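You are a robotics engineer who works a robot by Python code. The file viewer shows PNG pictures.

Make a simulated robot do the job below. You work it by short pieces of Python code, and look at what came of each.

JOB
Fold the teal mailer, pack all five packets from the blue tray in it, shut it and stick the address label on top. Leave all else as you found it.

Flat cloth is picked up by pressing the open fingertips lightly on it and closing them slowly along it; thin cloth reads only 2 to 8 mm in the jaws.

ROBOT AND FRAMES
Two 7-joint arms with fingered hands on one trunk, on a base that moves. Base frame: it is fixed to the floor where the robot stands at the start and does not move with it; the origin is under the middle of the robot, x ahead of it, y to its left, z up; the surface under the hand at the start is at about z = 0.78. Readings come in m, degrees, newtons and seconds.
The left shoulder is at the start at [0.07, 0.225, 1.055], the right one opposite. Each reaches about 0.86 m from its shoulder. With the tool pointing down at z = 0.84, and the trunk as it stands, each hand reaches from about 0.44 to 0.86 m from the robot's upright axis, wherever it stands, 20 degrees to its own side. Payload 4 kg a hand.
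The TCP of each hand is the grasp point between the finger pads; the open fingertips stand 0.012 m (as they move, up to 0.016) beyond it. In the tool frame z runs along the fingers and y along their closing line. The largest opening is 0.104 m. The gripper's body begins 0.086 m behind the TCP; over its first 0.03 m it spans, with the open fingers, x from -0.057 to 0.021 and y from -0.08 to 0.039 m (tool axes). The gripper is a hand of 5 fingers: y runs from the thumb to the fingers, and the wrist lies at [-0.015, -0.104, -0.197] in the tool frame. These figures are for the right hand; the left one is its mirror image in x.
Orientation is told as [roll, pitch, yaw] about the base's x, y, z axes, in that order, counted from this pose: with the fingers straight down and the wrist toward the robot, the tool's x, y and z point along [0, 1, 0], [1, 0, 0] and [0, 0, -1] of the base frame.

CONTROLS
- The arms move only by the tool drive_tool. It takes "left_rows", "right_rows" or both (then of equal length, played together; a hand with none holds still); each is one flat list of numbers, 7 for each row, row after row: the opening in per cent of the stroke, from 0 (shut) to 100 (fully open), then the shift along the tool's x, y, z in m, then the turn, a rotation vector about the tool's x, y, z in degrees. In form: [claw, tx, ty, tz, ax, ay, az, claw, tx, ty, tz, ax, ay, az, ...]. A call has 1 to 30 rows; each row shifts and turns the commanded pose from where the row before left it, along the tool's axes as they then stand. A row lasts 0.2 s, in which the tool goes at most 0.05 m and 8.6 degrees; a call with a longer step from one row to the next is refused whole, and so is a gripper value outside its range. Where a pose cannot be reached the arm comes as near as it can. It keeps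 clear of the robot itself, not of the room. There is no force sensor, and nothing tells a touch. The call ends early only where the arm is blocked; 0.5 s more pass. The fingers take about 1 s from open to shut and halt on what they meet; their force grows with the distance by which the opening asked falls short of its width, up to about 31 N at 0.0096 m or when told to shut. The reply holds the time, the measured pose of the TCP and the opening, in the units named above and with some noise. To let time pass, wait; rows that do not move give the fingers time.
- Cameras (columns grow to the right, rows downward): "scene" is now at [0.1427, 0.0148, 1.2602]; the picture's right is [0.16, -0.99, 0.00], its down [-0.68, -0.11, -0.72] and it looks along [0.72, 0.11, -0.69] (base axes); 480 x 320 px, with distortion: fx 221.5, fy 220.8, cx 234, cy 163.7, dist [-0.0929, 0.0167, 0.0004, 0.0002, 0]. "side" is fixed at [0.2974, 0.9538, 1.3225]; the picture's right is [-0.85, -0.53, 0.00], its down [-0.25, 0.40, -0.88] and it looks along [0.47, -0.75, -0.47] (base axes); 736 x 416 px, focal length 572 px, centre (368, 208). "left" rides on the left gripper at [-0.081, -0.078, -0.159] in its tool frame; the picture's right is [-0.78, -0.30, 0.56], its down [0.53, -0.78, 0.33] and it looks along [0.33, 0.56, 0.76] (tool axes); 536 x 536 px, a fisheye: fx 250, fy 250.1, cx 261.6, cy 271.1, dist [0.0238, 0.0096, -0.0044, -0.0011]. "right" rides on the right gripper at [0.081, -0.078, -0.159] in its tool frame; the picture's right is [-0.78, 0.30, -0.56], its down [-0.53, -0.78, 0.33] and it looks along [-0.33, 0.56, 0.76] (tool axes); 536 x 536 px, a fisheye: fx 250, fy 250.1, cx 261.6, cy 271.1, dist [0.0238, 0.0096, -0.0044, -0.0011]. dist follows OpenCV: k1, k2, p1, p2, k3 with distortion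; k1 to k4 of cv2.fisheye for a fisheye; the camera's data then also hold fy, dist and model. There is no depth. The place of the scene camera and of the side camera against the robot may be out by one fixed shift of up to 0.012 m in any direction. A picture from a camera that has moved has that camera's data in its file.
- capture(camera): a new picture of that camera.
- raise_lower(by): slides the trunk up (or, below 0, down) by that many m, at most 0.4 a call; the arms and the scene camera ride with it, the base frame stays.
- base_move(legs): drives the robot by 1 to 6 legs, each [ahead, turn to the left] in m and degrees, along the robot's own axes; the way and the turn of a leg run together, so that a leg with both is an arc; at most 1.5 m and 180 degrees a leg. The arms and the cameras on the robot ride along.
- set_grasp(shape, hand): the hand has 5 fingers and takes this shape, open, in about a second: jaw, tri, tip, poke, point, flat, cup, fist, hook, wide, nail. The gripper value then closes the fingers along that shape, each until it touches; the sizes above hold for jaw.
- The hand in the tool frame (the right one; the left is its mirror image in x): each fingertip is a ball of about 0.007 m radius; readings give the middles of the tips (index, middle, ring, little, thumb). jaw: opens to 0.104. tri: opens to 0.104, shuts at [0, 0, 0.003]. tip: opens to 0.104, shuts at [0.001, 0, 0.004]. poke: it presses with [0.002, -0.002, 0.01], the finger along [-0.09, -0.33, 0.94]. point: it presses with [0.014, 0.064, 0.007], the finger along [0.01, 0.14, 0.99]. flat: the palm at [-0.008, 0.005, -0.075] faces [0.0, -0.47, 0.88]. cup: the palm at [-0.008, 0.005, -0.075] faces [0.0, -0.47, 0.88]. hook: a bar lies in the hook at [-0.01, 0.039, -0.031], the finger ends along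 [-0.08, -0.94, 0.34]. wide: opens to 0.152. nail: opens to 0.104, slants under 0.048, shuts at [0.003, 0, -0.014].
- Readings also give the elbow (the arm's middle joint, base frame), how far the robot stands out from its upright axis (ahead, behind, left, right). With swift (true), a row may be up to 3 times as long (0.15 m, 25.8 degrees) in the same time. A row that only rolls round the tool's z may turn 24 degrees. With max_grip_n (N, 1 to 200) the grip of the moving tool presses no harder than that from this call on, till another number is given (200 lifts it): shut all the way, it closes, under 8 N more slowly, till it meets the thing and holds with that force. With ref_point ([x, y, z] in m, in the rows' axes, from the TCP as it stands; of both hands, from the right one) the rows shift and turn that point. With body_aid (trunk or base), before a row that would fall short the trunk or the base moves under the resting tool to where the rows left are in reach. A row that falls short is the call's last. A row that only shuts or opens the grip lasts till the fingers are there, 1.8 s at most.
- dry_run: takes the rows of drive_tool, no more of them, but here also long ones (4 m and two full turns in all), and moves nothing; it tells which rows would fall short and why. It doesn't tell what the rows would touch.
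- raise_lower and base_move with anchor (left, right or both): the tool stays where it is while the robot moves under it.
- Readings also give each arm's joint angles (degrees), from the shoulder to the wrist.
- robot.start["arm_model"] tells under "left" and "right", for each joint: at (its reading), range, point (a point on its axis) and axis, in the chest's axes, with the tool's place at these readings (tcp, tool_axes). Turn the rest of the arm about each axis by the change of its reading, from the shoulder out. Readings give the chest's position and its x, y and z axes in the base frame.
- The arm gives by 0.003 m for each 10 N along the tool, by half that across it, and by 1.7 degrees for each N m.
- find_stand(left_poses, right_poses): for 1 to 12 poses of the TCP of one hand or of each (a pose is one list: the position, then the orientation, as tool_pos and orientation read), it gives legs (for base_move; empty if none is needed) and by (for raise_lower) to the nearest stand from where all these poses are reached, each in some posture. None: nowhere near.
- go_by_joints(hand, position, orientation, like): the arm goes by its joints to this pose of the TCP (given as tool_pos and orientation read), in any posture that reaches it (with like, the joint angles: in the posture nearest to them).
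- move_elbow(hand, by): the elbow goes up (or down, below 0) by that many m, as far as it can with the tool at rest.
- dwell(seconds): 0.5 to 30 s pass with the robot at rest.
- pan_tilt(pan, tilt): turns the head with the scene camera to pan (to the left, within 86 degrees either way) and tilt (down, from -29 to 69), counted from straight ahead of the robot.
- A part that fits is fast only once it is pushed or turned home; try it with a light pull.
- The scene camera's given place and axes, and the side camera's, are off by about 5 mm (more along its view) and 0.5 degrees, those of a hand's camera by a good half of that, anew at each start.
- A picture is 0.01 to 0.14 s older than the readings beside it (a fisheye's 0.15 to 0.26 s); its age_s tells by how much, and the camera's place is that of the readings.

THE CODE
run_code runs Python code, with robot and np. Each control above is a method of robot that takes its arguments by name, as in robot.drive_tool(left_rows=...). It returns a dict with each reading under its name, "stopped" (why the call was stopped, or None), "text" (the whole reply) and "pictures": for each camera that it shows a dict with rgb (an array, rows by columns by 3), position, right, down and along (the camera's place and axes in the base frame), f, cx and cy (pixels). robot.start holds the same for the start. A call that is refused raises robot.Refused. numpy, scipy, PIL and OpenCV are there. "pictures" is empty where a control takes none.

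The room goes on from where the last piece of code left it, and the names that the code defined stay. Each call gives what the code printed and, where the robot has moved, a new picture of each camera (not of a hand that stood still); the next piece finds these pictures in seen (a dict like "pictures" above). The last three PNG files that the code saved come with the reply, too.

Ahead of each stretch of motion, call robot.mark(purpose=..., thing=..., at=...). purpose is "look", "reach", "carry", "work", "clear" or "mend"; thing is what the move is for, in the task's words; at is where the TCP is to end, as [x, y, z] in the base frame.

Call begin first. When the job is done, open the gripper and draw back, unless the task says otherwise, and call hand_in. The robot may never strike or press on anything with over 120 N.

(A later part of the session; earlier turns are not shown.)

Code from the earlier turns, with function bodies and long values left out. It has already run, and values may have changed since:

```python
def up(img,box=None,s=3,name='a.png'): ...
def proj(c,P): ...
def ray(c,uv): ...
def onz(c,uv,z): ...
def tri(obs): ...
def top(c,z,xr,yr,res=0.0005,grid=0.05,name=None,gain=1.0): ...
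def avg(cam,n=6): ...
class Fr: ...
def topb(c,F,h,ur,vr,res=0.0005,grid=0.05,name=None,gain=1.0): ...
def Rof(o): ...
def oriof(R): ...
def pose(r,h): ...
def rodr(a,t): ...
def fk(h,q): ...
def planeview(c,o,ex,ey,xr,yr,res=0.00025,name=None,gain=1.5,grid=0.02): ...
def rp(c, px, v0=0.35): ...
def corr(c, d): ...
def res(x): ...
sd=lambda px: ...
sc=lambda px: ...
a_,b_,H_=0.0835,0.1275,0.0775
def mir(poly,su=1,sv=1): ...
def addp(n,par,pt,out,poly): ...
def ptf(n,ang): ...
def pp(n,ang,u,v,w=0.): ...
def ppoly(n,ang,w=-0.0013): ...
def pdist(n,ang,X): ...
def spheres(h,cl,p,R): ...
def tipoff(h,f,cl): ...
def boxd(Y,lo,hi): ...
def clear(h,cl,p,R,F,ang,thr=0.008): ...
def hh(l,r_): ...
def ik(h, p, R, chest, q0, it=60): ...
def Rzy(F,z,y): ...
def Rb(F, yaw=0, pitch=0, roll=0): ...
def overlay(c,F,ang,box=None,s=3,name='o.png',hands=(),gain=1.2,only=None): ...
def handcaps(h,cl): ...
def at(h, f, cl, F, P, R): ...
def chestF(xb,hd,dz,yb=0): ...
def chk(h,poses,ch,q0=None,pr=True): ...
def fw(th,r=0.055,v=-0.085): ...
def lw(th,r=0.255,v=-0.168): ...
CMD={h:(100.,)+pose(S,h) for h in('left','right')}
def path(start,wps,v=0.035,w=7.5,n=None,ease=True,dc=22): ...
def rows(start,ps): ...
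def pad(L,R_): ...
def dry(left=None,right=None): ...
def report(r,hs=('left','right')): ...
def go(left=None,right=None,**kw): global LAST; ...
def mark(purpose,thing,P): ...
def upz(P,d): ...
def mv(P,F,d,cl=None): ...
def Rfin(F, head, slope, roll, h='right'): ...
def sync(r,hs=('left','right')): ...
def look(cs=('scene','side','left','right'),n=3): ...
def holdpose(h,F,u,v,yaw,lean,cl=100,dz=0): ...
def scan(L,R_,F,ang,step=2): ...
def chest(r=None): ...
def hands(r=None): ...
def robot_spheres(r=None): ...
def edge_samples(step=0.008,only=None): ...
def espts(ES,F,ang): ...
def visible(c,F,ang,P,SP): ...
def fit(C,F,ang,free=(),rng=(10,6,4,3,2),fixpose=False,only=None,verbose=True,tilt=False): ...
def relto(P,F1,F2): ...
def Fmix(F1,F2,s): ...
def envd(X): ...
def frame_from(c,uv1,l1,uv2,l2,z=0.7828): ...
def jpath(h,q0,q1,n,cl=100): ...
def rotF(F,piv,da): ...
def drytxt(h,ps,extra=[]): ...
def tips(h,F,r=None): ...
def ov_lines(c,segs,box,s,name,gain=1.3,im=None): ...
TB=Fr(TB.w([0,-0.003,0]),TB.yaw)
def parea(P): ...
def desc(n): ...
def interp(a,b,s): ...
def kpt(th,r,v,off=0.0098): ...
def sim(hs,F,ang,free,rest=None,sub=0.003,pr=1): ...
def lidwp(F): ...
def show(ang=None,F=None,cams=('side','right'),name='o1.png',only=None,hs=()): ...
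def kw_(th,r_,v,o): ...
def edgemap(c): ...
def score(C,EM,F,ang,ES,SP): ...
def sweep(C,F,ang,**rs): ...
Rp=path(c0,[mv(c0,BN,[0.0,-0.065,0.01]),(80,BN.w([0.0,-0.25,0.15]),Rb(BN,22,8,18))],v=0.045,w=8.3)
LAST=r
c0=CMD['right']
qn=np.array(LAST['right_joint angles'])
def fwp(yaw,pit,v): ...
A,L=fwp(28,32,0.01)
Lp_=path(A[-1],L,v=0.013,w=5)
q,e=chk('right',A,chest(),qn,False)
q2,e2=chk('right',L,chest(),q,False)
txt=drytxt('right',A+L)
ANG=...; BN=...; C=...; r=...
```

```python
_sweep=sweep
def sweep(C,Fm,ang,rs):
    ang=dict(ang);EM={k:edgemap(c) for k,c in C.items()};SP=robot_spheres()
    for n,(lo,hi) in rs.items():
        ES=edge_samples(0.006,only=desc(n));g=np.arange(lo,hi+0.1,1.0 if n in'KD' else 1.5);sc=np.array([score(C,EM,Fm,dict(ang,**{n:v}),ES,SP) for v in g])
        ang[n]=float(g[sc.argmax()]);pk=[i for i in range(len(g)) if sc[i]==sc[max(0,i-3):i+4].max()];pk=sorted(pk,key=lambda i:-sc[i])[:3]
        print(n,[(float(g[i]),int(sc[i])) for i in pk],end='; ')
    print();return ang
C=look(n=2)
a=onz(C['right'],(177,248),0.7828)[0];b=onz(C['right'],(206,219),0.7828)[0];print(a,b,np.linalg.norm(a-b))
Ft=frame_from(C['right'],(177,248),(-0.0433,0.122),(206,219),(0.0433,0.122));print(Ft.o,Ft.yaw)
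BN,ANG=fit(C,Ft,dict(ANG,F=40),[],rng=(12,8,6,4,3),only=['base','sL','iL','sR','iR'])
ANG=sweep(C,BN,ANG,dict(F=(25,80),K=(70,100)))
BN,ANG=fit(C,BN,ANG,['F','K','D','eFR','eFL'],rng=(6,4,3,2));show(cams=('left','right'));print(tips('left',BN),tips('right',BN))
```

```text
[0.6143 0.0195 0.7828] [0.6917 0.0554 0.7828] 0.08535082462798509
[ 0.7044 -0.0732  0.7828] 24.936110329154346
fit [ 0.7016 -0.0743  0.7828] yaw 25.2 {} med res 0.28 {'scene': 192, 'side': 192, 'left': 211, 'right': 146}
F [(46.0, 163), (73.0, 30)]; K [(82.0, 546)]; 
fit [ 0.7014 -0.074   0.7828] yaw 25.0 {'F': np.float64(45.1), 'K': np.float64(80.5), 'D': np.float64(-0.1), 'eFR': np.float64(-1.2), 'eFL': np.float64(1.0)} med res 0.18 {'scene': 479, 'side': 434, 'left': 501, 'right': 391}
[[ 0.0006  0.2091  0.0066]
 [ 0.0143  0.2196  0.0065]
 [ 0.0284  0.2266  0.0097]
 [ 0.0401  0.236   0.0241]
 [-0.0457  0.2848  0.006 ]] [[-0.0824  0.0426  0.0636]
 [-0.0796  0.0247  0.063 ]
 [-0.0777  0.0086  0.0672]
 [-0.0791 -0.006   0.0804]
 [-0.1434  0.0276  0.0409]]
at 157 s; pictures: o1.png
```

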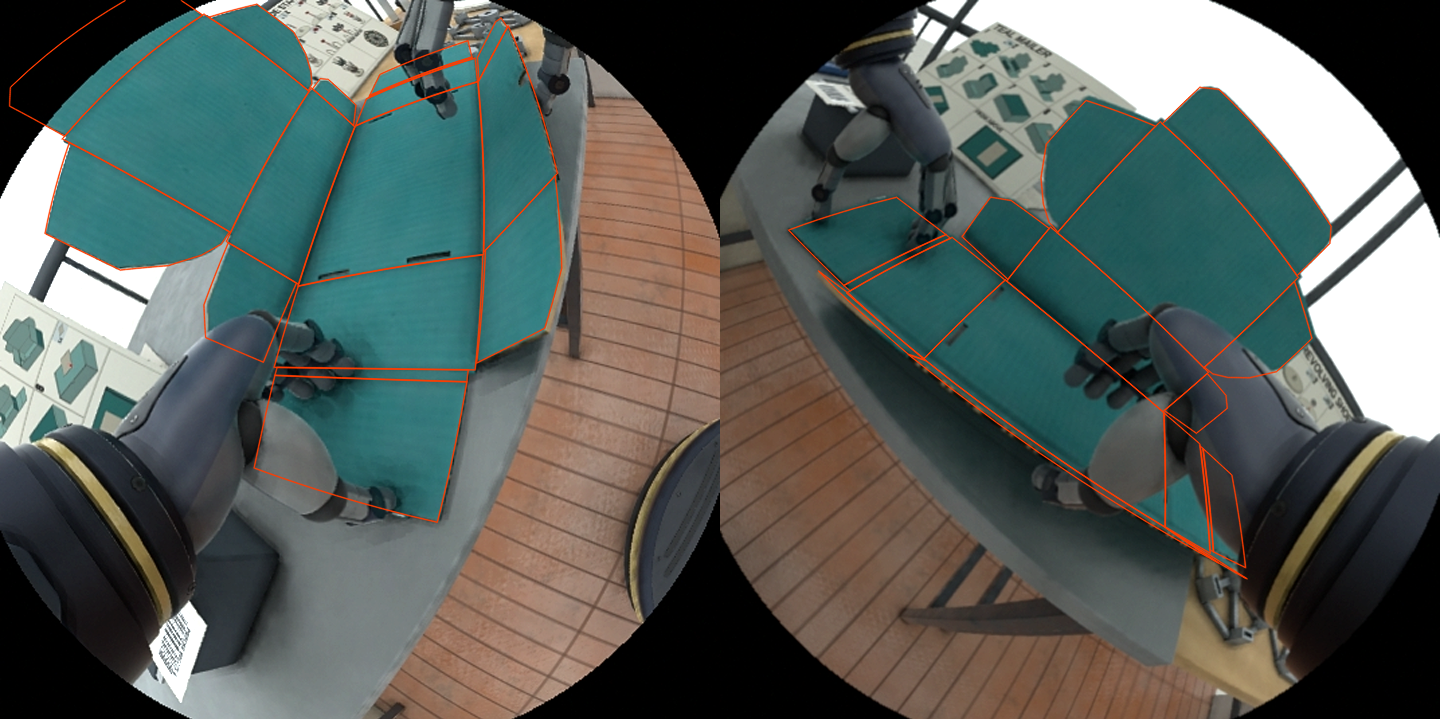

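```python
B3=Fr(np.r_[TB.w([0.0705,0.18,0])[:2],0.7828],14.0);print(B3.o,'left wall overhang',-TB.l(B3.w([-0.079,0.25,0]))[0],'right',-TB.l(B3.w([0,-0.29,0]))[1])
def onpanel(n,ang,F,u,v,zdir,ysign,cl,w=-0.0013):
    # TCP on the panel at flat (u,v); tool z along zdir (flat coords), tool y along ysign*panel normal (+1: fingers on the inner face)
    R,t=ptf(n,ang);z=R@np.array(list(zdir)+[0.]);return (cl,F.w(R@np.array([u,v,w])+t),Rzy(F,z,ysign*R[:,2]))
aF=dict(ANG,F=42)
Pp=onpanel('F',aF,BN,-a_-0.059,0.04,(np.cos(0.35),np.sin(0.35)),1,35)
Rp=path(CMD['right'],[mv(Pp,BN,[-0.008,0,0.008],40),Pp],v=0.015,w=7)
print([clear('right',*P,BN,aF,0.006) for P in Rp])
HL=holdpose('left',B3,0.018,0.025,-85,3,cl=100);print(clear('left',*HL,B3,dict(ANG,F=138,K=85),0.02))
Pp3=relto((0,)+Pp[1:],BN,B3)
def fpush(F,v,yaw):
    return [at('right','thumb',28,F,fw(t,r_,v),Rb(F,yaw,p_)) for t,r_,p_ in((44,0.060,54),(60,0.060,52),(78,0.060,49),(96,0.060,46),(113,0.060,44),(127,0.060,42),(138,0.060,42))]
FP=fpush(B3,0.02,12)
for P,t in zip(FP,(44,60,78,96,113,127,138)): print(t,clear('right',*P,B3,dict(ANG,F=t)),hh(HL,P))
chk('right',[Pp,Pp3]+FP[::2],chest(),LAST['right_joint angles']);chk('left',[HL],chest(),LAST['left_joint angles'])
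print(drytxt('right',Rp+[relto(Pp,BN,Fmix(BN,B3,s)) for s in(0.25,0.5,0.75,1)]+FP))
```

```text
[ 0.6132 -0.1042  0.7828] left wall overhang 0.022973810618370453 right 0.1095044486930958
[['F:thumbT 6'], [], [], [], [], [], [], []]
['base:thumbT -0', 'F:thumbP 16', 'K:littleT 13', 'D:palm 14', 'table:thumbT 3']
44 ['F:thumbT -0'] cam-indexP 76
60 ['F:thumbT 0'] cam-indexP 63
78 ['F:thumbT -0'] cam-indexP 52
96 ['F:thumbT -0'] palm-ringT 35
113 ['F:thumbT 0'] palm-ringT 16
127 ['F:thumbT -0'] palm-ringT 1
138 ['F:thumbT -0'] palm-ringT -6
   [ 16.  45. -42. 108.  23.  -2.  34.] err 0 mm 0 deg elbow [ 0.18 -0.45  0.88]
   [-15.  31. -20. 126.   7. -13.  29.] err 0 mm 0 deg elbow [ 0.04 -0.39  0.83]
   [-17.  27. -18. 128.  -3. -11.  22.] err 0 mm 0 deg elbow [ 0.03 -0.37  0.83]
   [ -6.  29. -21. 129.   2. -25.  22.] err 0 mm 0 deg elbow [ 0.08 -0.38  0.82]
   [  4.  29. -25. 124.   7. -34.  21.] err 0 mm 0 deg elbow [ 0.14 -0.38  0.82]
   [  9.  27. -27. 119.   9. -35.  21.] err 0 mm 0 deg elbow [ 0.16 -0.37  0.82]
   [ 61.   9. -63.  69.  66. -61. -23.] err 0 mm 0 deg elbow [0.39 0.26 0.96]
every row is in reach
at 157 s; pictures: scene, side
```

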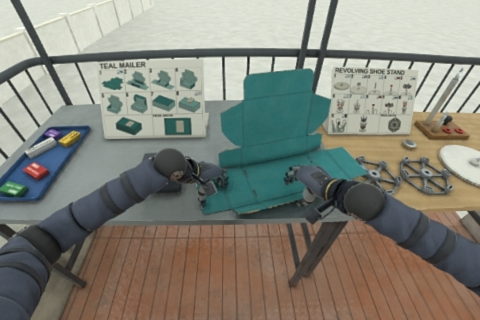

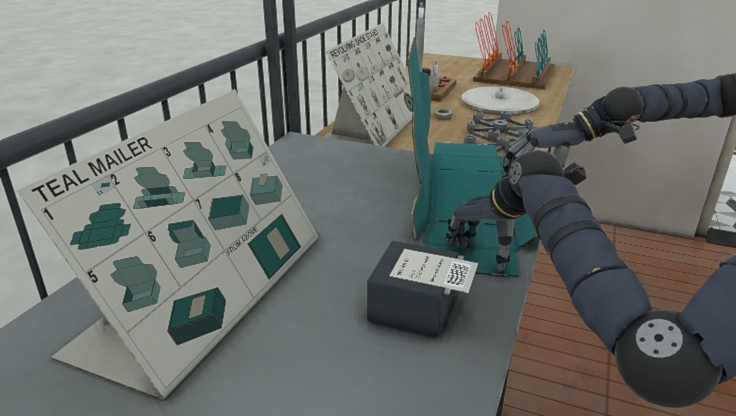

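```python
HL=holdpose('left',B3,0.018,0.042,-85,3,cl=100)
def fpush(F,v,yaw):
    return [at('right','thumb',26,F,fw(t,r_,v),Rb(F,yaw,p_)) for t,r_,p_ in((44,0.060,54),(60,0.060,53),(78,0.060,52),(96,0.060,50),(113,0.060,49),(127,0.060,48),(138,0.060,47))]
FP=fpush(B3,-0.04,12);print([hh(HL,P) for P in FP[3:]])
Pp=onpanel('F',aF,BN,-a_-0.059,-0.035,(np.cos(0.3),np.sin(0.3)),1,35)
Rp=path(CMD['right'],[mv(Pp,BN,[-0.006,0.01,0.006],42),Pp],v=0.02,w=7)
print([clear('right',*P,BN,aF,0.004) for P in Rp])
cL=CMD['left']
Lp=[cL]*(len(Rp)-1)+[upz(cL,0.005)]+[upz(cL,0.013),upz(cL,0.03)]
mark('mend','teal mailer: pinch the front wall',Pp)
r=go(Lp,Rp+[(0,)+Pp[1:]]*2,max_grip_n=15)
r=go(right=[(0,)+Pp[1:]],max_grip_n=15);print(r['right_fingertips'])
```

```text
['palm-indexT 54', 'palm-indexT 39', 'palm-indexT 29', 'indexP-indexT 22']
[['F:thumbT 3'], [], [], [], [], [], [], []]
t 159.8 rows 10
left pos [0.5769 0.1425 0.823 ] err mm [ 0.7 -0.2  9.6] rot 0.4 w 0.0739 q [ 45.  41. -48. 108.  47. -71.  21.] elb [0.2919, 0.4289, 0.9404]
right pos [ 0.6015 -0.1607  0.8204] err mm [ 0.7 -1.1 -0.6] rot 0.1 w 0.0232 q [ 21.  52. -44. 101.  13.   5.  50.] elb [0.1871, -0.4789, 0.917]
t 160.8 rows 1
left pos [0.577  0.1425 0.8229] err mm [ 0.8 -0.2  9.5] rot 0.4 w 0.0739 q [ 45.  41. -48. 108.  47. -71.  21.] elb [0.2919, 0.4289, 0.9404]
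right pos [ 0.6014 -0.1605  0.8204] err mm [ 0.6 -0.9 -0.6] rot 0.2 w 0.0026 q [ 21.  52. -44. 102.  13.   5.  50.] elb [0.1871, -0.4789, 0.917]
[[0.006, 0.0037, 0.0029], [-0.0111, 0.0047, 0.0028], [-0.0279, 0.0044, 0.0017], [-0.0426, 0.004, -0.0123], [-0.0002, -0.0105, 0.002]]
at 161 s; pictures: scene, right, left, side
```

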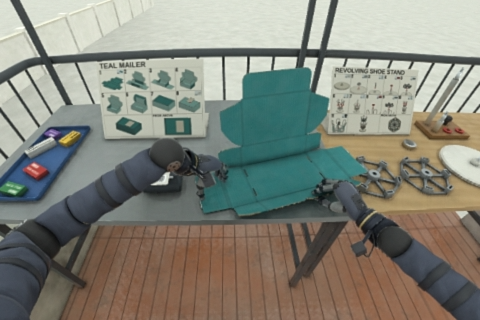

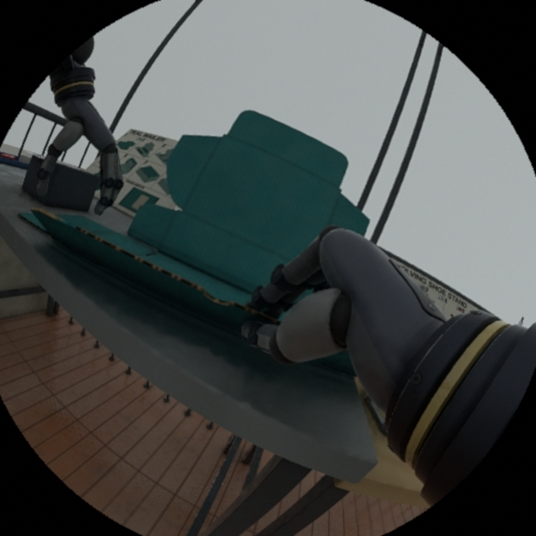

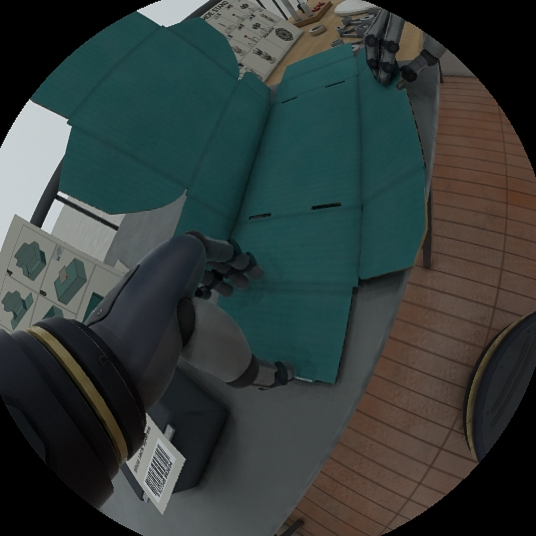

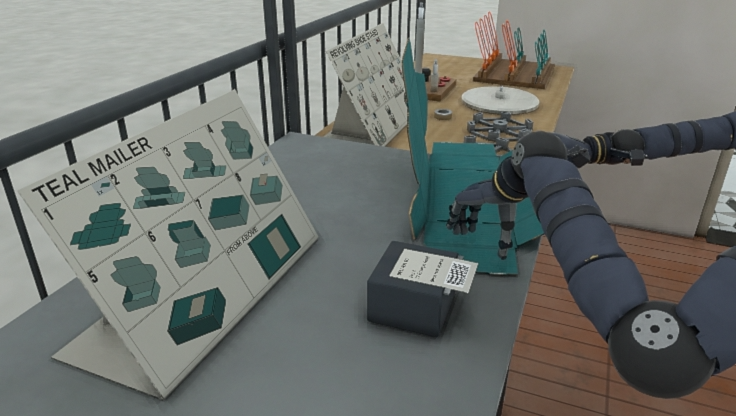

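```python
CMD['left']=(72,CMD['left'][1]+[0.0008,-0.0003,0.009],Rof(LAST['left_orientation']))
C=look(n=1);BN,ANG=fit(C,BN,dict(ANG,F=41),['F','K'],rng=(6,4,3,2))
cR=CMD['right'];n=10;ss=(1-np.cos(np.pi*np.arange(1,n+1)/n))/2
Fs=[Fmix(BN,B3,s) for s in ss];Rp=[relto(cR,BN,F) for F in Fs]
cL=CMD['left']
Lp=path(cL,[(85,B3.w([-0.01,0.2,0.085]),interp(cL,HL,0.35)[2]),upz(HL,0.05)],n=n+2,v=0.04)
Rp,Lp=pad(Rp,Lp);Fs+=[B3]*6
print([(clear('left',*l,F,ANG,0.012),hh(l,r_)) for l,r_,F in list(zip(Lp,Rp,Fs))[::2]])
mark('mend','teal mailer: pull it back to the table edge',Rp[-1])
r=go(Lp,Rp)
C=look(n=2);BN,ANG=fit(C,B3,ANG,['F','K'],rng=(14,10,6,4,3,2));print(B3.l(BN.o),tips('right',BN))
```

```text
fit [ 0.7043 -0.073   0.7828] yaw 25.3 {'F': np.float64(37.9), 'K': np.float64(79.7)} med res 0.20 {'scene': 531, 'side': 431, 'left': 511, 'right': 350}
[([], 'indexM-indexT 234'), ([], 'indexT-indexT 205'), ([], 'indexT-indexT 175'), ([], 'indexT-indexT 152'), ([], 'indexT-indexT 136'), ([], 'indexT-indexT 126')]
t 163.9 rows 12
left pos [ 0.6222 -0.0589  0.8434] err mm [1.7 0.1 0.9] rot 0.2 w 0.1026 q [ 61.  10. -57.  75.  65. -69. -21.] elb [0.3889, 0.2681, 0.9645]
right pos [ 0.4962 -0.1677  0.8219] err mm [1.4 1.1 0.9] rot 0.3 w 0.0009 q [-17.  41. -13. 124.   4.  -7.  40.] elb [0.0418, -0.4357, 0.8663]
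fit [ 0.617  -0.1074  0.7828] yaw 12.2 {'F': np.float64(37.3), 'K': np.float64(78.0)} med res 0.16 {'scene': 480, 'side': 381, 'left': 428, 'right': 302}
[ 0.0029 -0.0041  0.    ] [[-0.1263 -0.0278  0.0402]
 [-0.123  -0.0429  0.0387]
 [-0.1219 -0.0584  0.0369]
 [-0.1264 -0.0775  0.0418]
 [-0.1354 -0.0332  0.0311]]
at 164 s; pictures: scene, right, left, side
```

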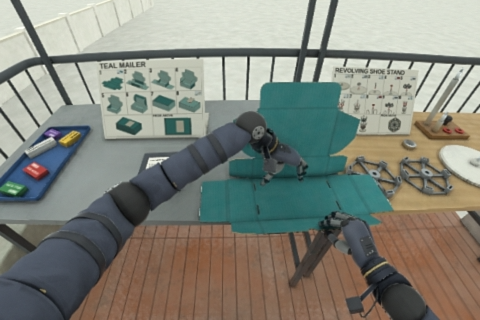

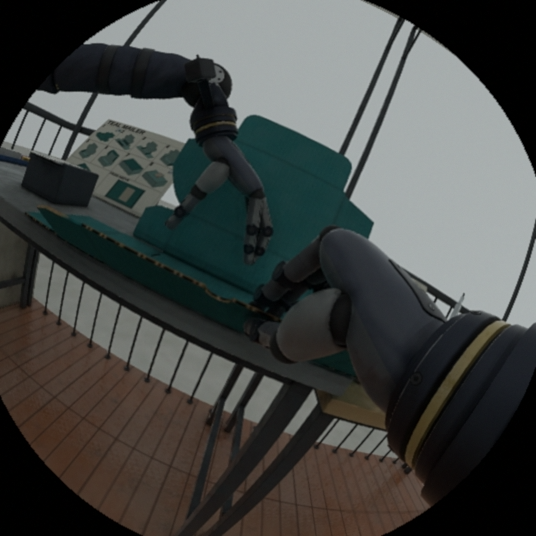

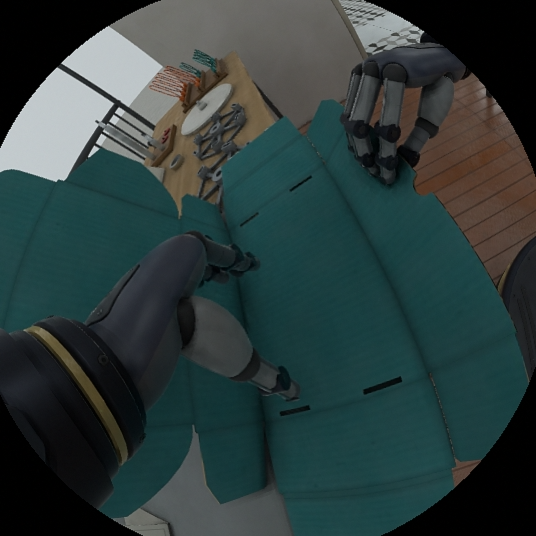

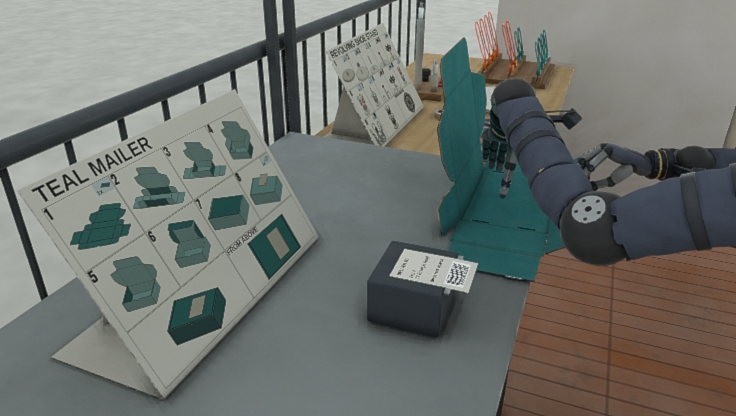

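```python
B4=Fr(BN.w([-0.012,0,0]),BN.yaw);HL=holdpose('left',B4,0.018,0.042,-85,3,cl=100)
cR=CMD['right'];Rp=[relto(cR,BN,Fmix(BN,B4,s)) for s in(0.3,0.75,1)]
Lp=path(CMD['left'],[upz(HL,0.008)+(0.014,),upz(HL,-0.009)+(0.006,)])
mark('reach','teal mailer: hold the base',HL)
r=go(Lp,Rp);print(r['left_fingertips'])
C=look(n=1);BN,ANG=fit(C,B4,ANG,['F','K'],rng=(6,4,3,2))
FP=fpush(BN,-0.04,12);cR=CMD['right']
Rp=[(14,)+cR[1:],(26,)+cR[1:]]+path((26,)+cR[1:],FP[:4],v=0.013,w=5)
mark('work','teal mailer: front wall',FP[-1])
r=go(right=Rp,max_grip_n=200)
C=look(n=1);ANG=sweep(C,BN,ANG,dict(F=(60,110)));BN,ANG=fit(C,BN,ANG,['F','K'],rng=(8,6,4,3,2));print(tips('right',BN))
```

```text
t 165.6 rows 6
left pos [ 0.6153 -0.0663  0.7923] err mm [ 1.3 -1.2  8.8] rot 1.1 w 0.1026 q [ 57.  10. -58.  72.  64. -64. -26.] elb [0.3774, 0.2658, 0.9412]
right pos [ 0.4841 -0.1716  0.8202] err mm [ 1.1 -0.2 -0.8] rot 0.3 w 0.0008 q [-20.  41. -12. 126.   3.  -6.  40.] elb [0.0278, -0.4402, 0.8718]
[[-0.006, 0.0581, 0.0031], [0.0098, 0.0576, 0.004], [0.0285, 0.0599, 0.0014], [0.0432, 0.0577, -0.0188], [-0.0008, -0.0612, 0.0006]]
fit [ 0.6054 -0.1113  0.7828] yaw 11.4 {'F': np.float64(38.2), 'K': np.float64(78.5)} med res 0.16 {'scene': 470, 'side': 338, 'left': 359, 'right': 289}
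t 168.9 rows 9
left pos [ 0.6165 -0.067   0.7918] err mm [ 2.5 -1.9  8.3] rot 0.7 w 0.0935 q [ 57.   9. -58.  72.  64. -64. -26.] elb [0.377, 0.2632, 0.9443]
right pos [ 0.5389 -0.1627  0.8619] err mm [-1.1  0.1  1.7] rot 0.2 w 0.0282 q [ -6.  40. -18. 126.  -1. -20.  36.] elb [0.0886, -0.4292, 0.8562]
F [(96.0, 95), (108.0, 53), (64.5, 44)]; 
fit [ 0.6098 -0.1129  0.7828] yaw 13.2 {'F': np.float64(92.8), 'K': np.float64(78.1)} med res 0.12 {'scene': 433, 'side': 354, 'left': 301, 'right': 239}
[[-0.0653 -0.0235  0.0916]
 [-0.0624 -0.0401  0.0922]
 [-0.0615 -0.0574  0.0956]
 [-0.0672 -0.0728  0.1043]
 [-0.0925 -0.0367  0.0594]]
at 171 s; pictures: scene, right, left, side
```

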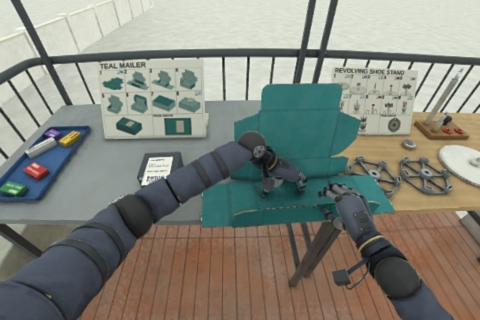

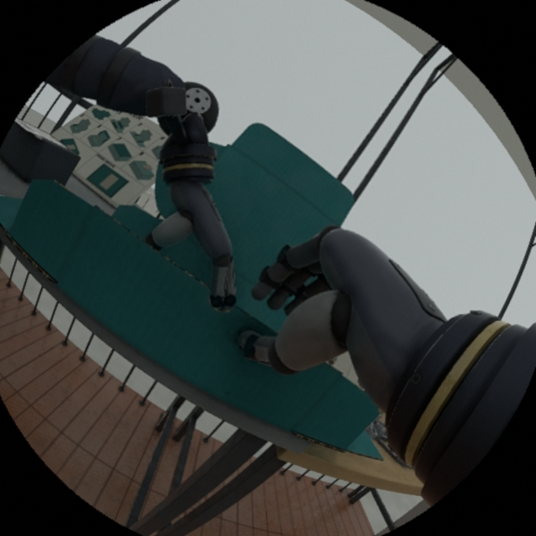

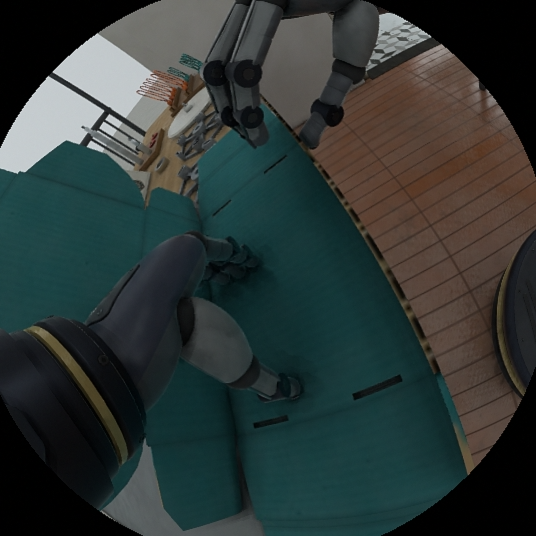

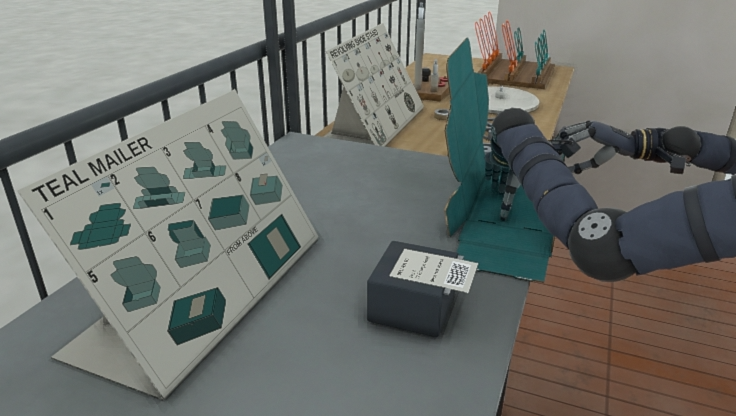

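```python
FP=fpush(BN,-0.04,11)
Rp=path(CMD['right'],FP[4:],v=0.012,w=5)
print(hh(CMD['left'],FP[-1]))
r=go(right=Rp);print(r['left_fingertips'],r['right_fingertips'])
C=look(n=1);ANG=sweep(C,BN,ANG,dict(F=(110,150)));BN,ANG=fit(C,BN,ANG,['F','K','eFL','eFR'],rng=(8,6,4,3,2));print(tips('right',BN))
```

```text
indexP-indexT 25
t 174.9 rows 5
left pos [ 0.6148 -0.067   0.7925] err mm [ 0.8 -1.9  9. ] rot 0.4 w 0.0906 q [ 57.   9. -58.  72.  64. -64. -26.] elb [0.3776, 0.2613, 0.9464]
right pos [ 0.5856 -0.1571  0.8484] err mm [-1.3 -0.2  2.9] rot 0.1 w 0.0271 q [  6.  40. -25. 117.   4. -21.  35.] elb [0.1403, -0.4336, 0.86]
[[-0.0058, 0.0593, 0.002], [0.011, 0.0587, 0.0028], [0.0285, 0.0599, 0.0014], [0.0432, 0.0577, -0.0188], [-0.0005, -0.0575, 0.0015]] [[0.006, 0.0201, 0.0044], [-0.0108, 0.0205, 0.004], [-0.028, 0.0217, 0.0001], [-0.0422, 0.023, -0.0119], [0.0001, -0.02, 0.0036]]
F [(132.5, 110)]; 
fit [ 0.6119 -0.1133  0.7828] yaw 14.0 {'F': np.float64(133.1), 'K': np.float64(77.7), 'eFL': np.float64(-1.3), 'eFR': np.float64(-0.3)} med res 0.10 {'scene': 406, 'side': 373, 'left': 279, 'right': 226}
[[-0.0205 -0.0273  0.0773]
 [-0.0176 -0.0438  0.0779]
 [-0.0166 -0.0611  0.0814]
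 [-0.0218 -0.0765  0.0906]
 [-0.047  -0.038   0.0485]]
at 178 s; pictures: scene, right, side
```

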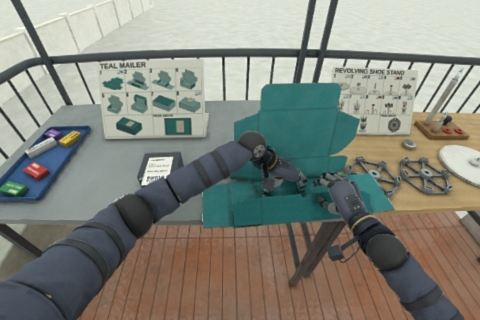

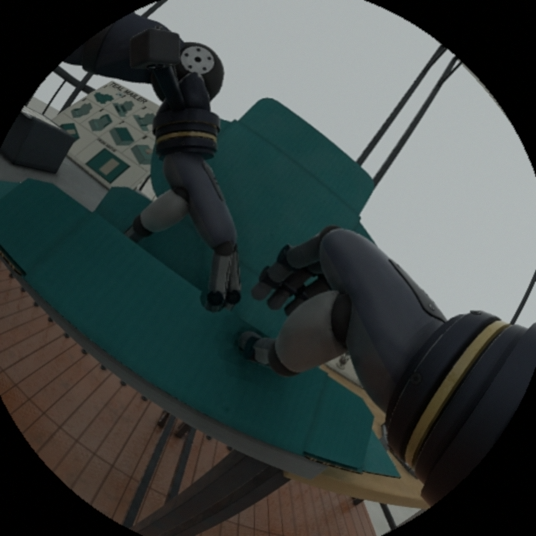

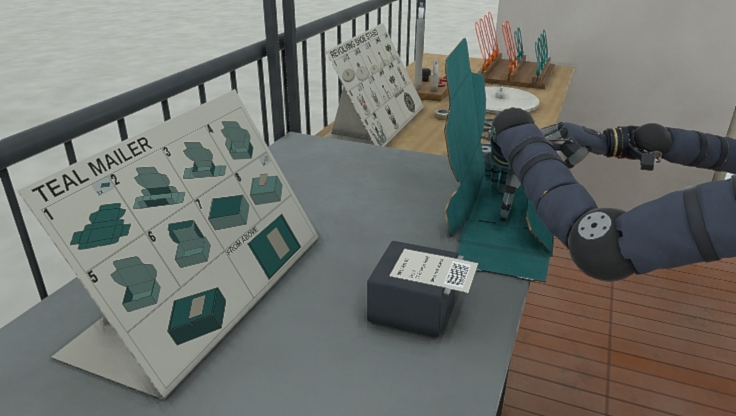

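```python
R=CMD['right'][2]
def fp_(t,r_=0.06): return (26,)+at('right','thumb',26,BN,fw(t,r_,-0.038),R)[1:]
print(hh(CMD['left'],fp_(143)))
r=go(right=[fp_(139),fp_(143)])
C=look(cs=('left','right','scene'),n=1)
r=robot.dwell(seconds=3)
mark('clear','teal mailer: let the front wall settle',fp_(68))
pk=LAST
r=go(right=path(CMD['right'],[fp_(120),fp_(95),fp_(68)],v=0.016))
_L=LAST;LAST=pk;fit(C,BN,dict(ANG,F=139),['F','eFL','eFR'],rng=(6,4,3,2));LAST=_L
C=look(n=2);ANG=sweep(C,BN,ANG,dict(F=(60,115)));BN,ANG=fit(C,BN,ANG,['F','K','eFL','eFR'],rng=(8,6,4,3,2));print(clear('right',*hands()[1][1:],BN,ANG,0.04))
```

```text
indexP-indexT 21
t 180.4 rows 2
left pos [ 0.6143 -0.0669  0.7927] err mm [ 0.3 -1.8  9.2] rot 0.7 w 0.0912 q [ 57.   9. -58.  72.  64. -64. -26.] elb [0.3761, 0.2616, 0.9429]
right pos [ 0.5905 -0.1568  0.8487] err mm [-2.6 -2.   6.8] rot 0.2 w 0.0274 q [  7.  40. -26. 116.   4. -21.  35.] elb [0.1472, -0.4303, 0.8603]
t 187.9 rows 5
left pos [ 0.6148 -0.0669  0.7928] err mm [ 0.8 -1.8  9.3] rot 0.7 w 0.0912 q [ 57.   9. -58.  72.  64. -64. -26.] elb [0.3761, 0.2616, 0.9429]
right pos [ 0.5209 -0.1723  0.8504] err mm [-1.2  0.2 -1.1] rot 0.1 w 0.0289 q [ -9.  44. -16. 128.  -1. -20.  38.] elb [0.0773, -0.4467, 0.871]
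fit [ 0.6131 -0.1143  0.7828] yaw 14.2 {'F': np.float64(136.6), 'eFL': np.float64(-8.0), 'eFR': np.float64(-7.6)} med res 0.15 {'left': 284, 'right': 213, 'scene': 395}
F [(84.0, 105), (64.5, 72), (106.5, 49)]; 
fit [ 0.6143 -0.1133  0.7828] yaw 14.5 {'F': np.float64(82.6), 'K': np.float64(77.7), 'eFL': np.float64(-1.1), 'eFR': np.float64(-2.2)} med res 0.16 {'scene': 441, 'side': 365, 'left': 323, 'right': 231}
['F:indexT -2']
at 194 s; pictures: scene, right, side
```

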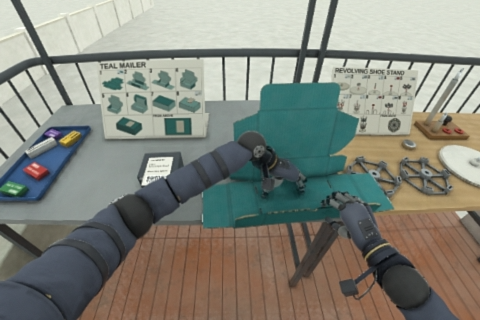

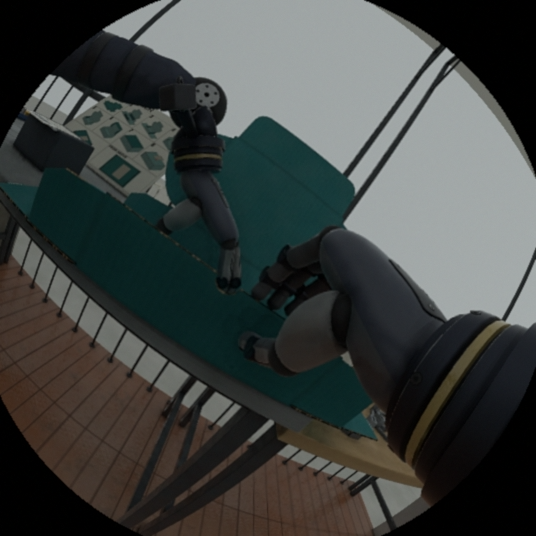

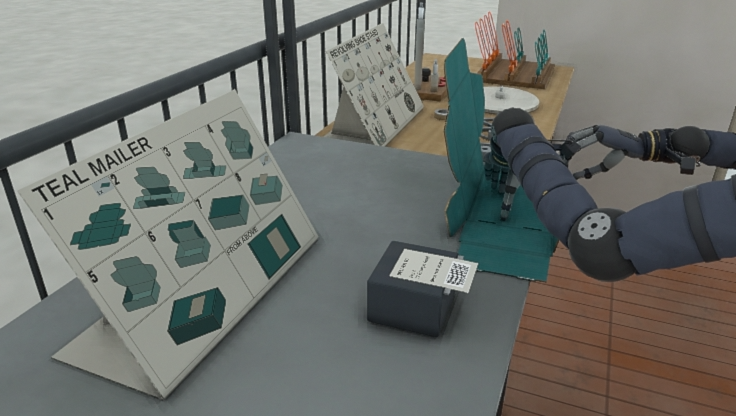

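```python
YA=150.;MY=0.008*YA   # linear creases: 0.002 Nm/deg for 0.25 m
def earpt(n,ang,phi,r_,hgt,off=0.0098):
    su=-1 if n[1]=='F' else 1;sv=1 if n[2]=='L' else -1
    return pp(n,dict(ang,**{n:phi}),su*(a_+hgt),sv*(0.1255+r_),-off)
A88=dict(ANG,F=88,K=88,D=0)
def front_ear(h,F):
    n='eFR' if h=='right' else 'eFL';s=1 if h=='right' else -1
    return [at(h,'thumb',60,F,earpt(n,A88,ph,0.058,0.042),Rb(F,s*yw,pt)) for ph,yw,pt in((-14,14,46),(15,20,46),(45,32,45),(75,48,44),(100,62,43),(122,74,42),(140,84,42))]
def back_ear(h,F,cl=50):
    n='eKR' if h=='right' else 'eKL';s=1 if h=='right' else -1
    return [at(h,'index',cl,F,earpt(n,dict(A88,K=k),ph,0.058,0.054),Rfin(F,s*hd,sl,ro,h)) for ph,k,hd,sl,ro in((-25,76,80,25,115),(10,84,80,24,115),(45,88,75,22,115),(75,88,66,20,115),(100,88,56,20,115),(122,88,47,20,115),(140,88,40,20,115))]
FE=front_ear('right',BN);ps=[FE[0]]+path(FE[0],FE[1:],v=0.02,w=8)
AN,_=sim({'right':ps},BN,dict(ANG,F=85,eFR=0),['F','eFR'],rest=dict(F=85,eFR=15),pr=2)
for P,a in list(zip(ps[1:],AN))[1::2]: print([c for c in clear('right',*P,BN,dict(a,F=88)) if c[:3]!='eFR'],hh(CMD['left'],P))
q,_=chk('right',FE[::2],chest(),LAST['right_joint angles'])
KE=back_ear('right',BN);ps=[KE[0]]+path(KE[0],KE[1:],v=0.02,w=8)
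for P,ph in zip(KE,(-12,10,45,75,100,122,140)): print(ph,clear('right',*P,BN,dict(A88,K=78 if ph<0 else 88,eFR=80,eKR=ph)),hh(CMD['left'],P))
q,_=chk('right',KE[::2],chest(),q)
```

```text
2 {'F': 87, 'eFR': 25} ['eFR:rthumbT -0']
4 {'F': 90, 'eFR': 56} ['eFR:rthumbT -0']
6 {'F': 86, 'eFR': 85} ['eFR:rthumbT -0']
8 {'F': 80, 'eFR': 110} ['eFR:rthumbT -0']
10 {'F': 74, 'eFR': 133} ['eFR:rthumbT -1']
rest {'F': 85, 'eFR': 15}
[] indexP-indexT 145
[] indexP-indexT 115
[] indexP-indexT 84
[] palm-indexT 53
[] palm-middleT 32
   [ -0.  67. -19. 108.   9.   5.  52.] err 0 mm 0 deg elbow [ 0.11 -0.53  0.98]
   [ 35.  64. -50.  87. -16.  29.  80.] err 0 mm 0 deg elbow [ 0.2  -0.51  0.99]
   [ 54.  48. -61.  63. -28.  65.  84.] err 0 mm 0 deg elbow [ 0.29 -0.46  0.99]
   [ 61.  38. -66.  51. -32.  87.  80.] err 0 mm 0 deg elbow [ 0.33 -0.42  0.99]
-12 ['eKR:littleT -3'] littleM-thumbT 134
10 ['eKR:ringT -8'] ringP-thumbT 146
45 ['eKR:ringT -3'] indexP-thumbT 131
75 ['eFR:thumbM 1', 'eKR:middleT -1'] indexP-thumbT 103
100 ['eFR:littleT -7', 'eKR:indexT -0'] indexP-thumbT 73
122 ['F:palm -9', 'eFR:ringP -10', 'eKR:indexT 0'] indexP-thumbT 45
140 ['F:palm -12', 'eFR:palm -9', 'eKR:indexT -0'] indexP-thumbT 26
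   [  88.   29. -145.   35.   29.   50.  170.] err 1 mm 1 deg elbow [ 0.39 -0.38  1.09]
   [ 100.   47. -144.   70.   28.   33.  161.] err 0 mm 0 deg elbow [ 0.33 -0.46  1.14]
   [  85.   62. -114.   99.   16.   -8.  168.] err 0 mm 0 deg elbow [ 0.26 -0.51  1.09]
   [ 62.  55. -86. 108.  11. -40. 170.] err 0 mm 0 deg elbow [ 0.28 -0.48  1.02]
at 194 s; pictures: none, as the robot has not moved
```

```python
def touch(h,f,cl,F,R,n,ang,u,v,side=-1):
    # fingertip f over flat point (u,v) of panel n, slid along the normal until the hand just touches (side -1: outer face)
    Rp_,t=ptf(n,ang);X,r,N=spheres(h,cl,np.zeros(3),R);X=X@F.R;tip=F.R.T@R@tipoff(h,f,cl)
    for w in np.arange(0.06,0.0,-0.0005):
        p=Rp_@np.array([u,v,-0.0013+side*w])+t-tip
        if (pdist(n,ang,X+p)-r).min()<0: break
    return (cl,F.w(p),R)
def earuv(n,r_,hgt): return ((-1 if n[1]=='F' else 1)*(a_+hgt),(1 if n[2]=='L' else -1)*(0.1255+r_))
def Rh_(h,F,yaw,pitch,lean):   # lean>0: wrist tipped outward (to the hand's own side)
    s=1 if h=='right' else -1
    return Rb(F,s*yaw,pitch,s*lean)
FEP=[(-12,0.050,(14,25,8)),(20,0.052,(20,22,10)),(50,0.055,(32,18,10)),(80,0.058,(48,15,6)),(105,0.06,(62,12,0)),(125,0.061,(72,10,-4)),(142,0.062,(78,10,-6))]
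KEP=[(-22,0.066,(2,16,32)),(15,0.064,(4,14,28)),(50,0.062,(10,12,18)),(80,0.062,(22,10,10)),(105,0.062,(34,10,4)),(122,0.062,(42,10,0)),(138,0.062,(46,10,0))]
def earpath(h,F,n,tab,base,hgt=0.046):
    out=[]
    for ph,r_,o in tab:
        a=dict(base,**{n:ph})
        if n[1]=='K' and ph<20: a['K']=min(a['K'],77 if ph<0 else 83)
        out.append((touch(h,'index',0,F,Rh_(h,F,*o),n,a,*earuv(n,r_,hgt)),a))
    return out
q=LAST['right_joint angles']
for n,tab,base in(('eFR',FEP,A88),('eKR',KEP,dict(A88,eFR=80))):
    E_=earpath('right',BN,n,tab,base)
    for P,a in E_: print(a[n],BN.l(P[1]),clear('right',*P,BN,a),hh(CMD['left'],P))
    q,_=chk('right',[e[0] for e in E_[::2]],chest(),q)
```

```text
-12 [-0.1292 -0.1766  0.0432] ['eFR:ringM -0'] indexP-indexP 188
20 [-0.0867 -0.1885  0.0448] ['eFR:indexM -0'] indexP-indexM 176
50 [-0.0559 -0.1823  0.0464] ['eFR:indexM -0'] indexP-indexP 156
80 [-0.031  -0.1603  0.048 ] ['eFR:indexM -0'] indexP-indexP 126
105 [-0.0215 -0.1345  0.0493] ['eFR:indexM -0'] indexP-indexP 97
125 [-0.0229 -0.1127  0.0499] ['eFR:indexM -0'] indexP-indexP 78
142 [-0.0313 -0.0946  0.0497] ['eFR:indexM -0'] indexP-middleP 65
   [ -6.  54.   4. 109.  85. -42. -26.] err 0 mm 0 deg elbow [ 0.1  -0.49  0.92]
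   [ 30.  46. -15.  81.  94. -68. -44.] err 0 mm 0 deg elbow [ 0.23 -0.46  0.92]
   [ 47.  36. -26.  69.  90. -84. -66.] err 0 mm 0 deg elbow [ 0.3  -0.41  0.94]
   [ 47.  35. -29.  73.  91. -89. -75.] err 0 mm 0 deg elbow [ 0.31 -0.4   0.94]
-22 [ 0.1656 -0.1717  0.0237] ['eKR:thumbP -12'] littleM-thumbP 173
15 [ 0.0931 -0.2022  0.0421] ['eKR:thumbM -0'] littleM-indexT 176
50 [ 0.0381 -0.1811  0.0466] ['eKR:thumbT -0'] ringM-indexT 148
80 [ 0.0213 -0.1545  0.0484] ['eKR:indexM -0'] ringM-indexT 122
105 [ 0.0181 -0.1353  0.0492] ['eFR:thumbM 3', 'eKR:indexM -0', 'fR:littleP 5'] ringP-indexP 99
122 [ 0.0209 -0.1183  0.0496] ['eFR:thumbM 4', 'eKR:indexM -0', 'fR:littleP 4'] ringP-indexP 80
138 [ 0.0267 -0.1034  0.0494] ['eKR:ringM -0', 'D:littleP 1', 'fR:littleP 0'] littleP-indexP 65
   [ 70.  16. -33.   7. 101. -51. -51.] err 9 mm 4 deg elbow [ 0.4  -0.3   1.02]
   [ 50.  44. -41.  68.  89. -53. -19.] err 0 mm 0 deg elbow [ 0.29 -0.44  0.97]
   [ 52.  44. -44.  75.  88. -60. -35.] err 0 mm 0 deg elbow [ 0.3  -0.44  0.97]
   [ 54.  39. -45.  73.  90. -64. -46.] err 0 mm 0 deg elbow [ 0.32 -0.42  0.97]
at 194 s; pictures: none, as the robot has not moved
```

```python
FEP=[(-12,0.046,(10,10,8)),(20,0.050,(18,8,8)),(50,0.055,(32,6,6)),(80,0.058,(46,4,3)),(105,0.06,(58,2,0)),(125,0.061,(68,0,0)),(142,0.062,(74,0,0))]
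KEP=[(-25,0.060,(4,6,32)),(12,0.060,(6,4,28)),(48,0.060,(14,2,20)),(80,0.061,(26,0,10)),(105,0.062,(38,0,4)),(122,0.062,(45,0,0)),(138,0.062,(50,0,0))]
def earpath(h,F,n,tab,base,hgt=0.046,cl=100):
    out=[]
    for ph,r_,o in tab:
        a=dict(base,**{n:ph})
        if n[1]=='K' and ph<20: a['K']=min(a['K'],77 if ph<0 else 83)
        R=Rh_(h,F,*o);Rp_,t=ptf(n,a);X,r,N=spheres(h,cl,np.zeros(3),R);k=[i for i,s in enumerate(N) if s[-1] in'TMP' and s[:5]!='thumb' and s!='palm'];X=X[k]@F.R;r=r[k];tip=F.R.T@R@tipoff(h,'index',cl)
        for w in np.arange(0.035,0.0,-0.0005):
            p=Rp_@np.array(list(earuv(n,r_,hgt))+[-0.0013-w])+t-tip
            if (pdist(n,a,X+p)-r).min()<0: break
        out.append(((cl,F.w(p),R),a))
    return out
q=LAST['right_joint angles'];EP={}
for n,tab,base in(('eFR',FEP,A88),('eKR',KEP,dict(A88,eFR=80))):
    E_=EP[n]=earpath('right',BN,n,tab,base)
    for P,a in E_: print(a[n],BN.l(P[1]+P[2]@tipoff('right','index',100)),clear('right',*P,BN,a),hh(CMD['left'],P))
    q,_=chk('right',[e[0] for e in E_[::2]],chest(),q)
```

```text
-12 [-0.1162 -0.1659  0.0436] ['eFR:ringT -0'] indexP-indexT 182
20 [-0.0755 -0.1752  0.045 ] ['eFR:indexT -1'] indexP-indexT 169
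50 [-0.0485 -0.1674  0.046 ] ['eFR:indexT -0'] indexM-indexT 152
80 [-0.0295 -0.1439  0.0466] ['eFR:indexT 0'] indexP-indexT 125
105 [-0.0249 -0.1187  0.0468] ['eFR:indexM -0'] indexP-indexT 99
125 [-0.03   -0.0979  0.0466] ['eFR:indexM -0'] indexP-indexT 81
142 [-0.0399 -0.0822  0.0463] ['eFR:indexM -0'] indexP-middleT 68
   [-10.  69.   1. 115.  78. -44.  -4.] err 0 mm 0 deg elbow [ 0.09 -0.53  1.  ]
   [ 29.  52. -16.  88.  86. -73. -36.] err 0 mm 0 deg elbow [ 0.21 -0.48  0.94]
   [ 46.  41. -27.  75.  84. -87. -59.] err 0 mm 0 deg elbow [ 0.29 -0.44  0.95]
   [ 51.  37. -31.  71.  85. -95. -70.] err 0 mm 0 deg elbow [ 0.31 -0.41  0.96]
-25 [ 0.1411 -0.1691  0.0326] ['eKR:middleM -0'] indexM-thumbT 156
12 [ 0.0879 -0.1866  0.0445] ['eKR:indexM -0'] littleM-indexT 166
48 [ 0.0462 -0.172   0.046 ] ['eKR:indexT -0'] ringM-indexT 147
80 [ 0.0265 -0.1445  0.0467] ['eKR:indexT 0'] ringM-indexT 121
105 [ 0.0231 -0.1177  0.0468] ['eKR:indexM -0'] middleM-indexT 95
122 [ 0.0278 -0.1003  0.0467] ['eKR:indexM -0'] ringM-indexT 78
138 [ 0.0329 -0.0891  0.0465] ['eKR:ringM -0', 'fR:littleM 6'] ringM-indexT 67
   [ 57.  26. -25.  37.  82. -66. -27.] err 0 mm 0 deg elbow [ 0.36 -0.36  0.97]
   [ 46.  41. -26.  69.  80. -73. -19.] err 0 mm 0 deg elbow [ 0.29 -0.43  0.95]
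   [ 48.  41. -32.  76.  78. -78. -36.] err 0 mm 0 deg elbow [ 0.3  -0.43  0.96]
   [ 52.  36. -35.  71.  78. -81. -48.] err 0 mm 0 deg elbow [ 0.32 -0.41  0.96]
at 194 s; pictures: none, as the robot has not moved
```

```python
c0=CMD['right'];E_=[e[0] for e in EP['eFR']]
A=path(c0,[mv(c0,BN,[-0.003,-0.01,0.024],45),at('right','index',90,BN,[-0.112,-0.13,0.108],Rh_('right',BN,14,22,8)),upz(mv(E_[0],BN,[-0.004,0,0]),0.025),E_[0]],v=0.04,w=8.2)
Fd=path(E_[0],E_[1:],v=0.018,w=8.2)
print([x for x in(clear('right',*P,BN,ANG,0.005) for P in A) if x]);txt=drytxt('right',A+Fd);print(txt,len(A),len(Fd))
if txt.startswith('every'):
    mark('work','teal mailer: front right ear',E_[-1])
    r=go(right=A+Fd)
    C=look(n=1);ANG=sweep(C,BN,dict(ANG,eFR=135),dict(F=(60,100),eFR=(100,160)));BN,ANG=fit(C,BN,ANG,['F','K','eFR'],rng=(8,6,4,3,2))
```

```text
[]
every row is in reach 9 10
t 201.2 rows 19
left pos [ 0.6148 -0.0665  0.7927] err mm [ 0.8 -1.4  9.2] rot 0.6 w 0.0913 q [ 57.   9. -58.  72.  64. -64. -26.] elb [0.3749, 0.2616, 0.9446]
right pos [ 0.6035 -0.2633  0.8325] err mm [ 2.8 -1.3  0.4] rot 0.2 w 0.1042 q [ 54.  40. -40.  71.  91. -90. -70.] elb [0.3179, -0.4272, 0.9764]
F [(79.5, 189), (60.0, 87)]; eFR [(137.5, 46)]; 
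fit [ 0.613  -0.1126  0.7828] yaw 14.5 {'F': np.float64(80.1), 'K': np.float64(77.6), 'eFR': np.float64(135.4)} med res 0.19 {'scene': 452, 'side': 361, 'left': 288, 'right': 358}
at 204 s; pictures: scene, right, side
```

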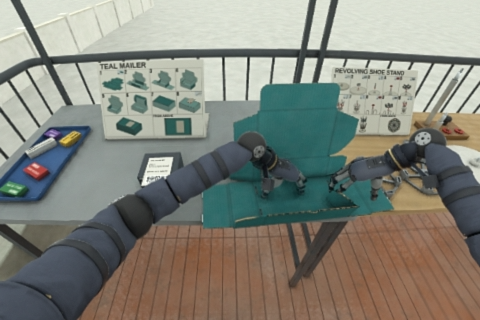

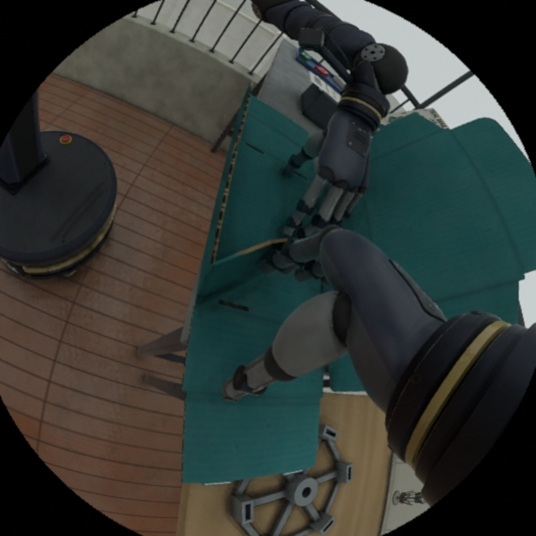

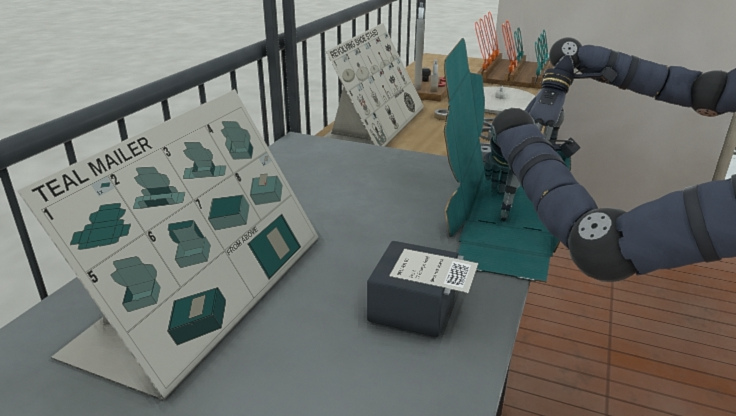

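```python
robot.dwell(seconds=1.5)
EP['eKR']=earpath('right',BN,'eKR',KEP,dict(A88,eFR=80));K_=[e[0] for e in EP['eKR']]
c0=CMD['right'];ix=lambda P,o,h='right',cl=100:at(h,'index',cl,BN,P,Rh_(h,BN,*o))
A=path(c0,[ix((-0.018,-0.105,0.048),(64,0,2)),ix((0.0,-0.165,0.052),(44,2,10)),ix((0.05,-0.222,0.055),(24,4,22)),ix((0.115,-0.228,0.048),(8,6,30))+(0.03,),ix((0.142,-0.205,0.04),(4,6,32))+(0.02,),K_[0]+(0.02,)],v=0.035,w=8.2)
aa=dict(ANG,F=84,eFR=82,eKR=-12)
print([x for x in(clear('right',*P,BN,aa,0.005) for P in A) if x]);txt=drytxt('right',A);print(txt,len(A))
if txt.startswith('every'):
    mark('reach','teal mailer: back right ear',K_[0])
    r=go(right=A)
    C=look(n=1);ANG=sweep(C,BN,dict(ANG,eFR=80),dict(F=(70,100),eFR=(40,110),K=(65,90),eKR=(-25,20)));BN,ANG=fit(C,BN,ANG,['F','K','eFR','eKR'],rng=(6,4,3,2));show(cams=('left','right'))
```

```text
[['eFR:indexT -4']]
every row is in reach 14
t 211.8 rows 14
left pos [ 0.6143 -0.0671  0.7926] err mm [ 0.3 -2.   9.1] rot 0.7 w 0.0911 q [ 57.   9. -58.  72.  64. -64. -26.] elb [0.3771, 0.2627, 0.9442]
right pos [ 0.7389 -0.2671  0.8099] err mm [ 0.5 -1.   1.3] rot 0.2 w 0.103 q [ 58.  29. -34.  38.  90. -63. -26.] elb [0.3577, -0.3789, 0.9765]
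F [(79.0, 100), (89.5, 57)]; eFR [(73.0, 46), (107.5, 3)]; K [(77.0, 366)]; eKR [(-13.0, 61)]; 
fit [ 0.6126 -0.1127  0.7828] yaw 14.4 {'F': np.float64(78.7), 'K': np.float64(77.3), 'eFR': np.float64(73.3), 'eKR': np.float64(-12.8)} med res 0.17 {'scene': 498, 'side': 364, 'left': 302, 'right': 214}
at 214 s; pictures: scene, right, side, o1.png
```

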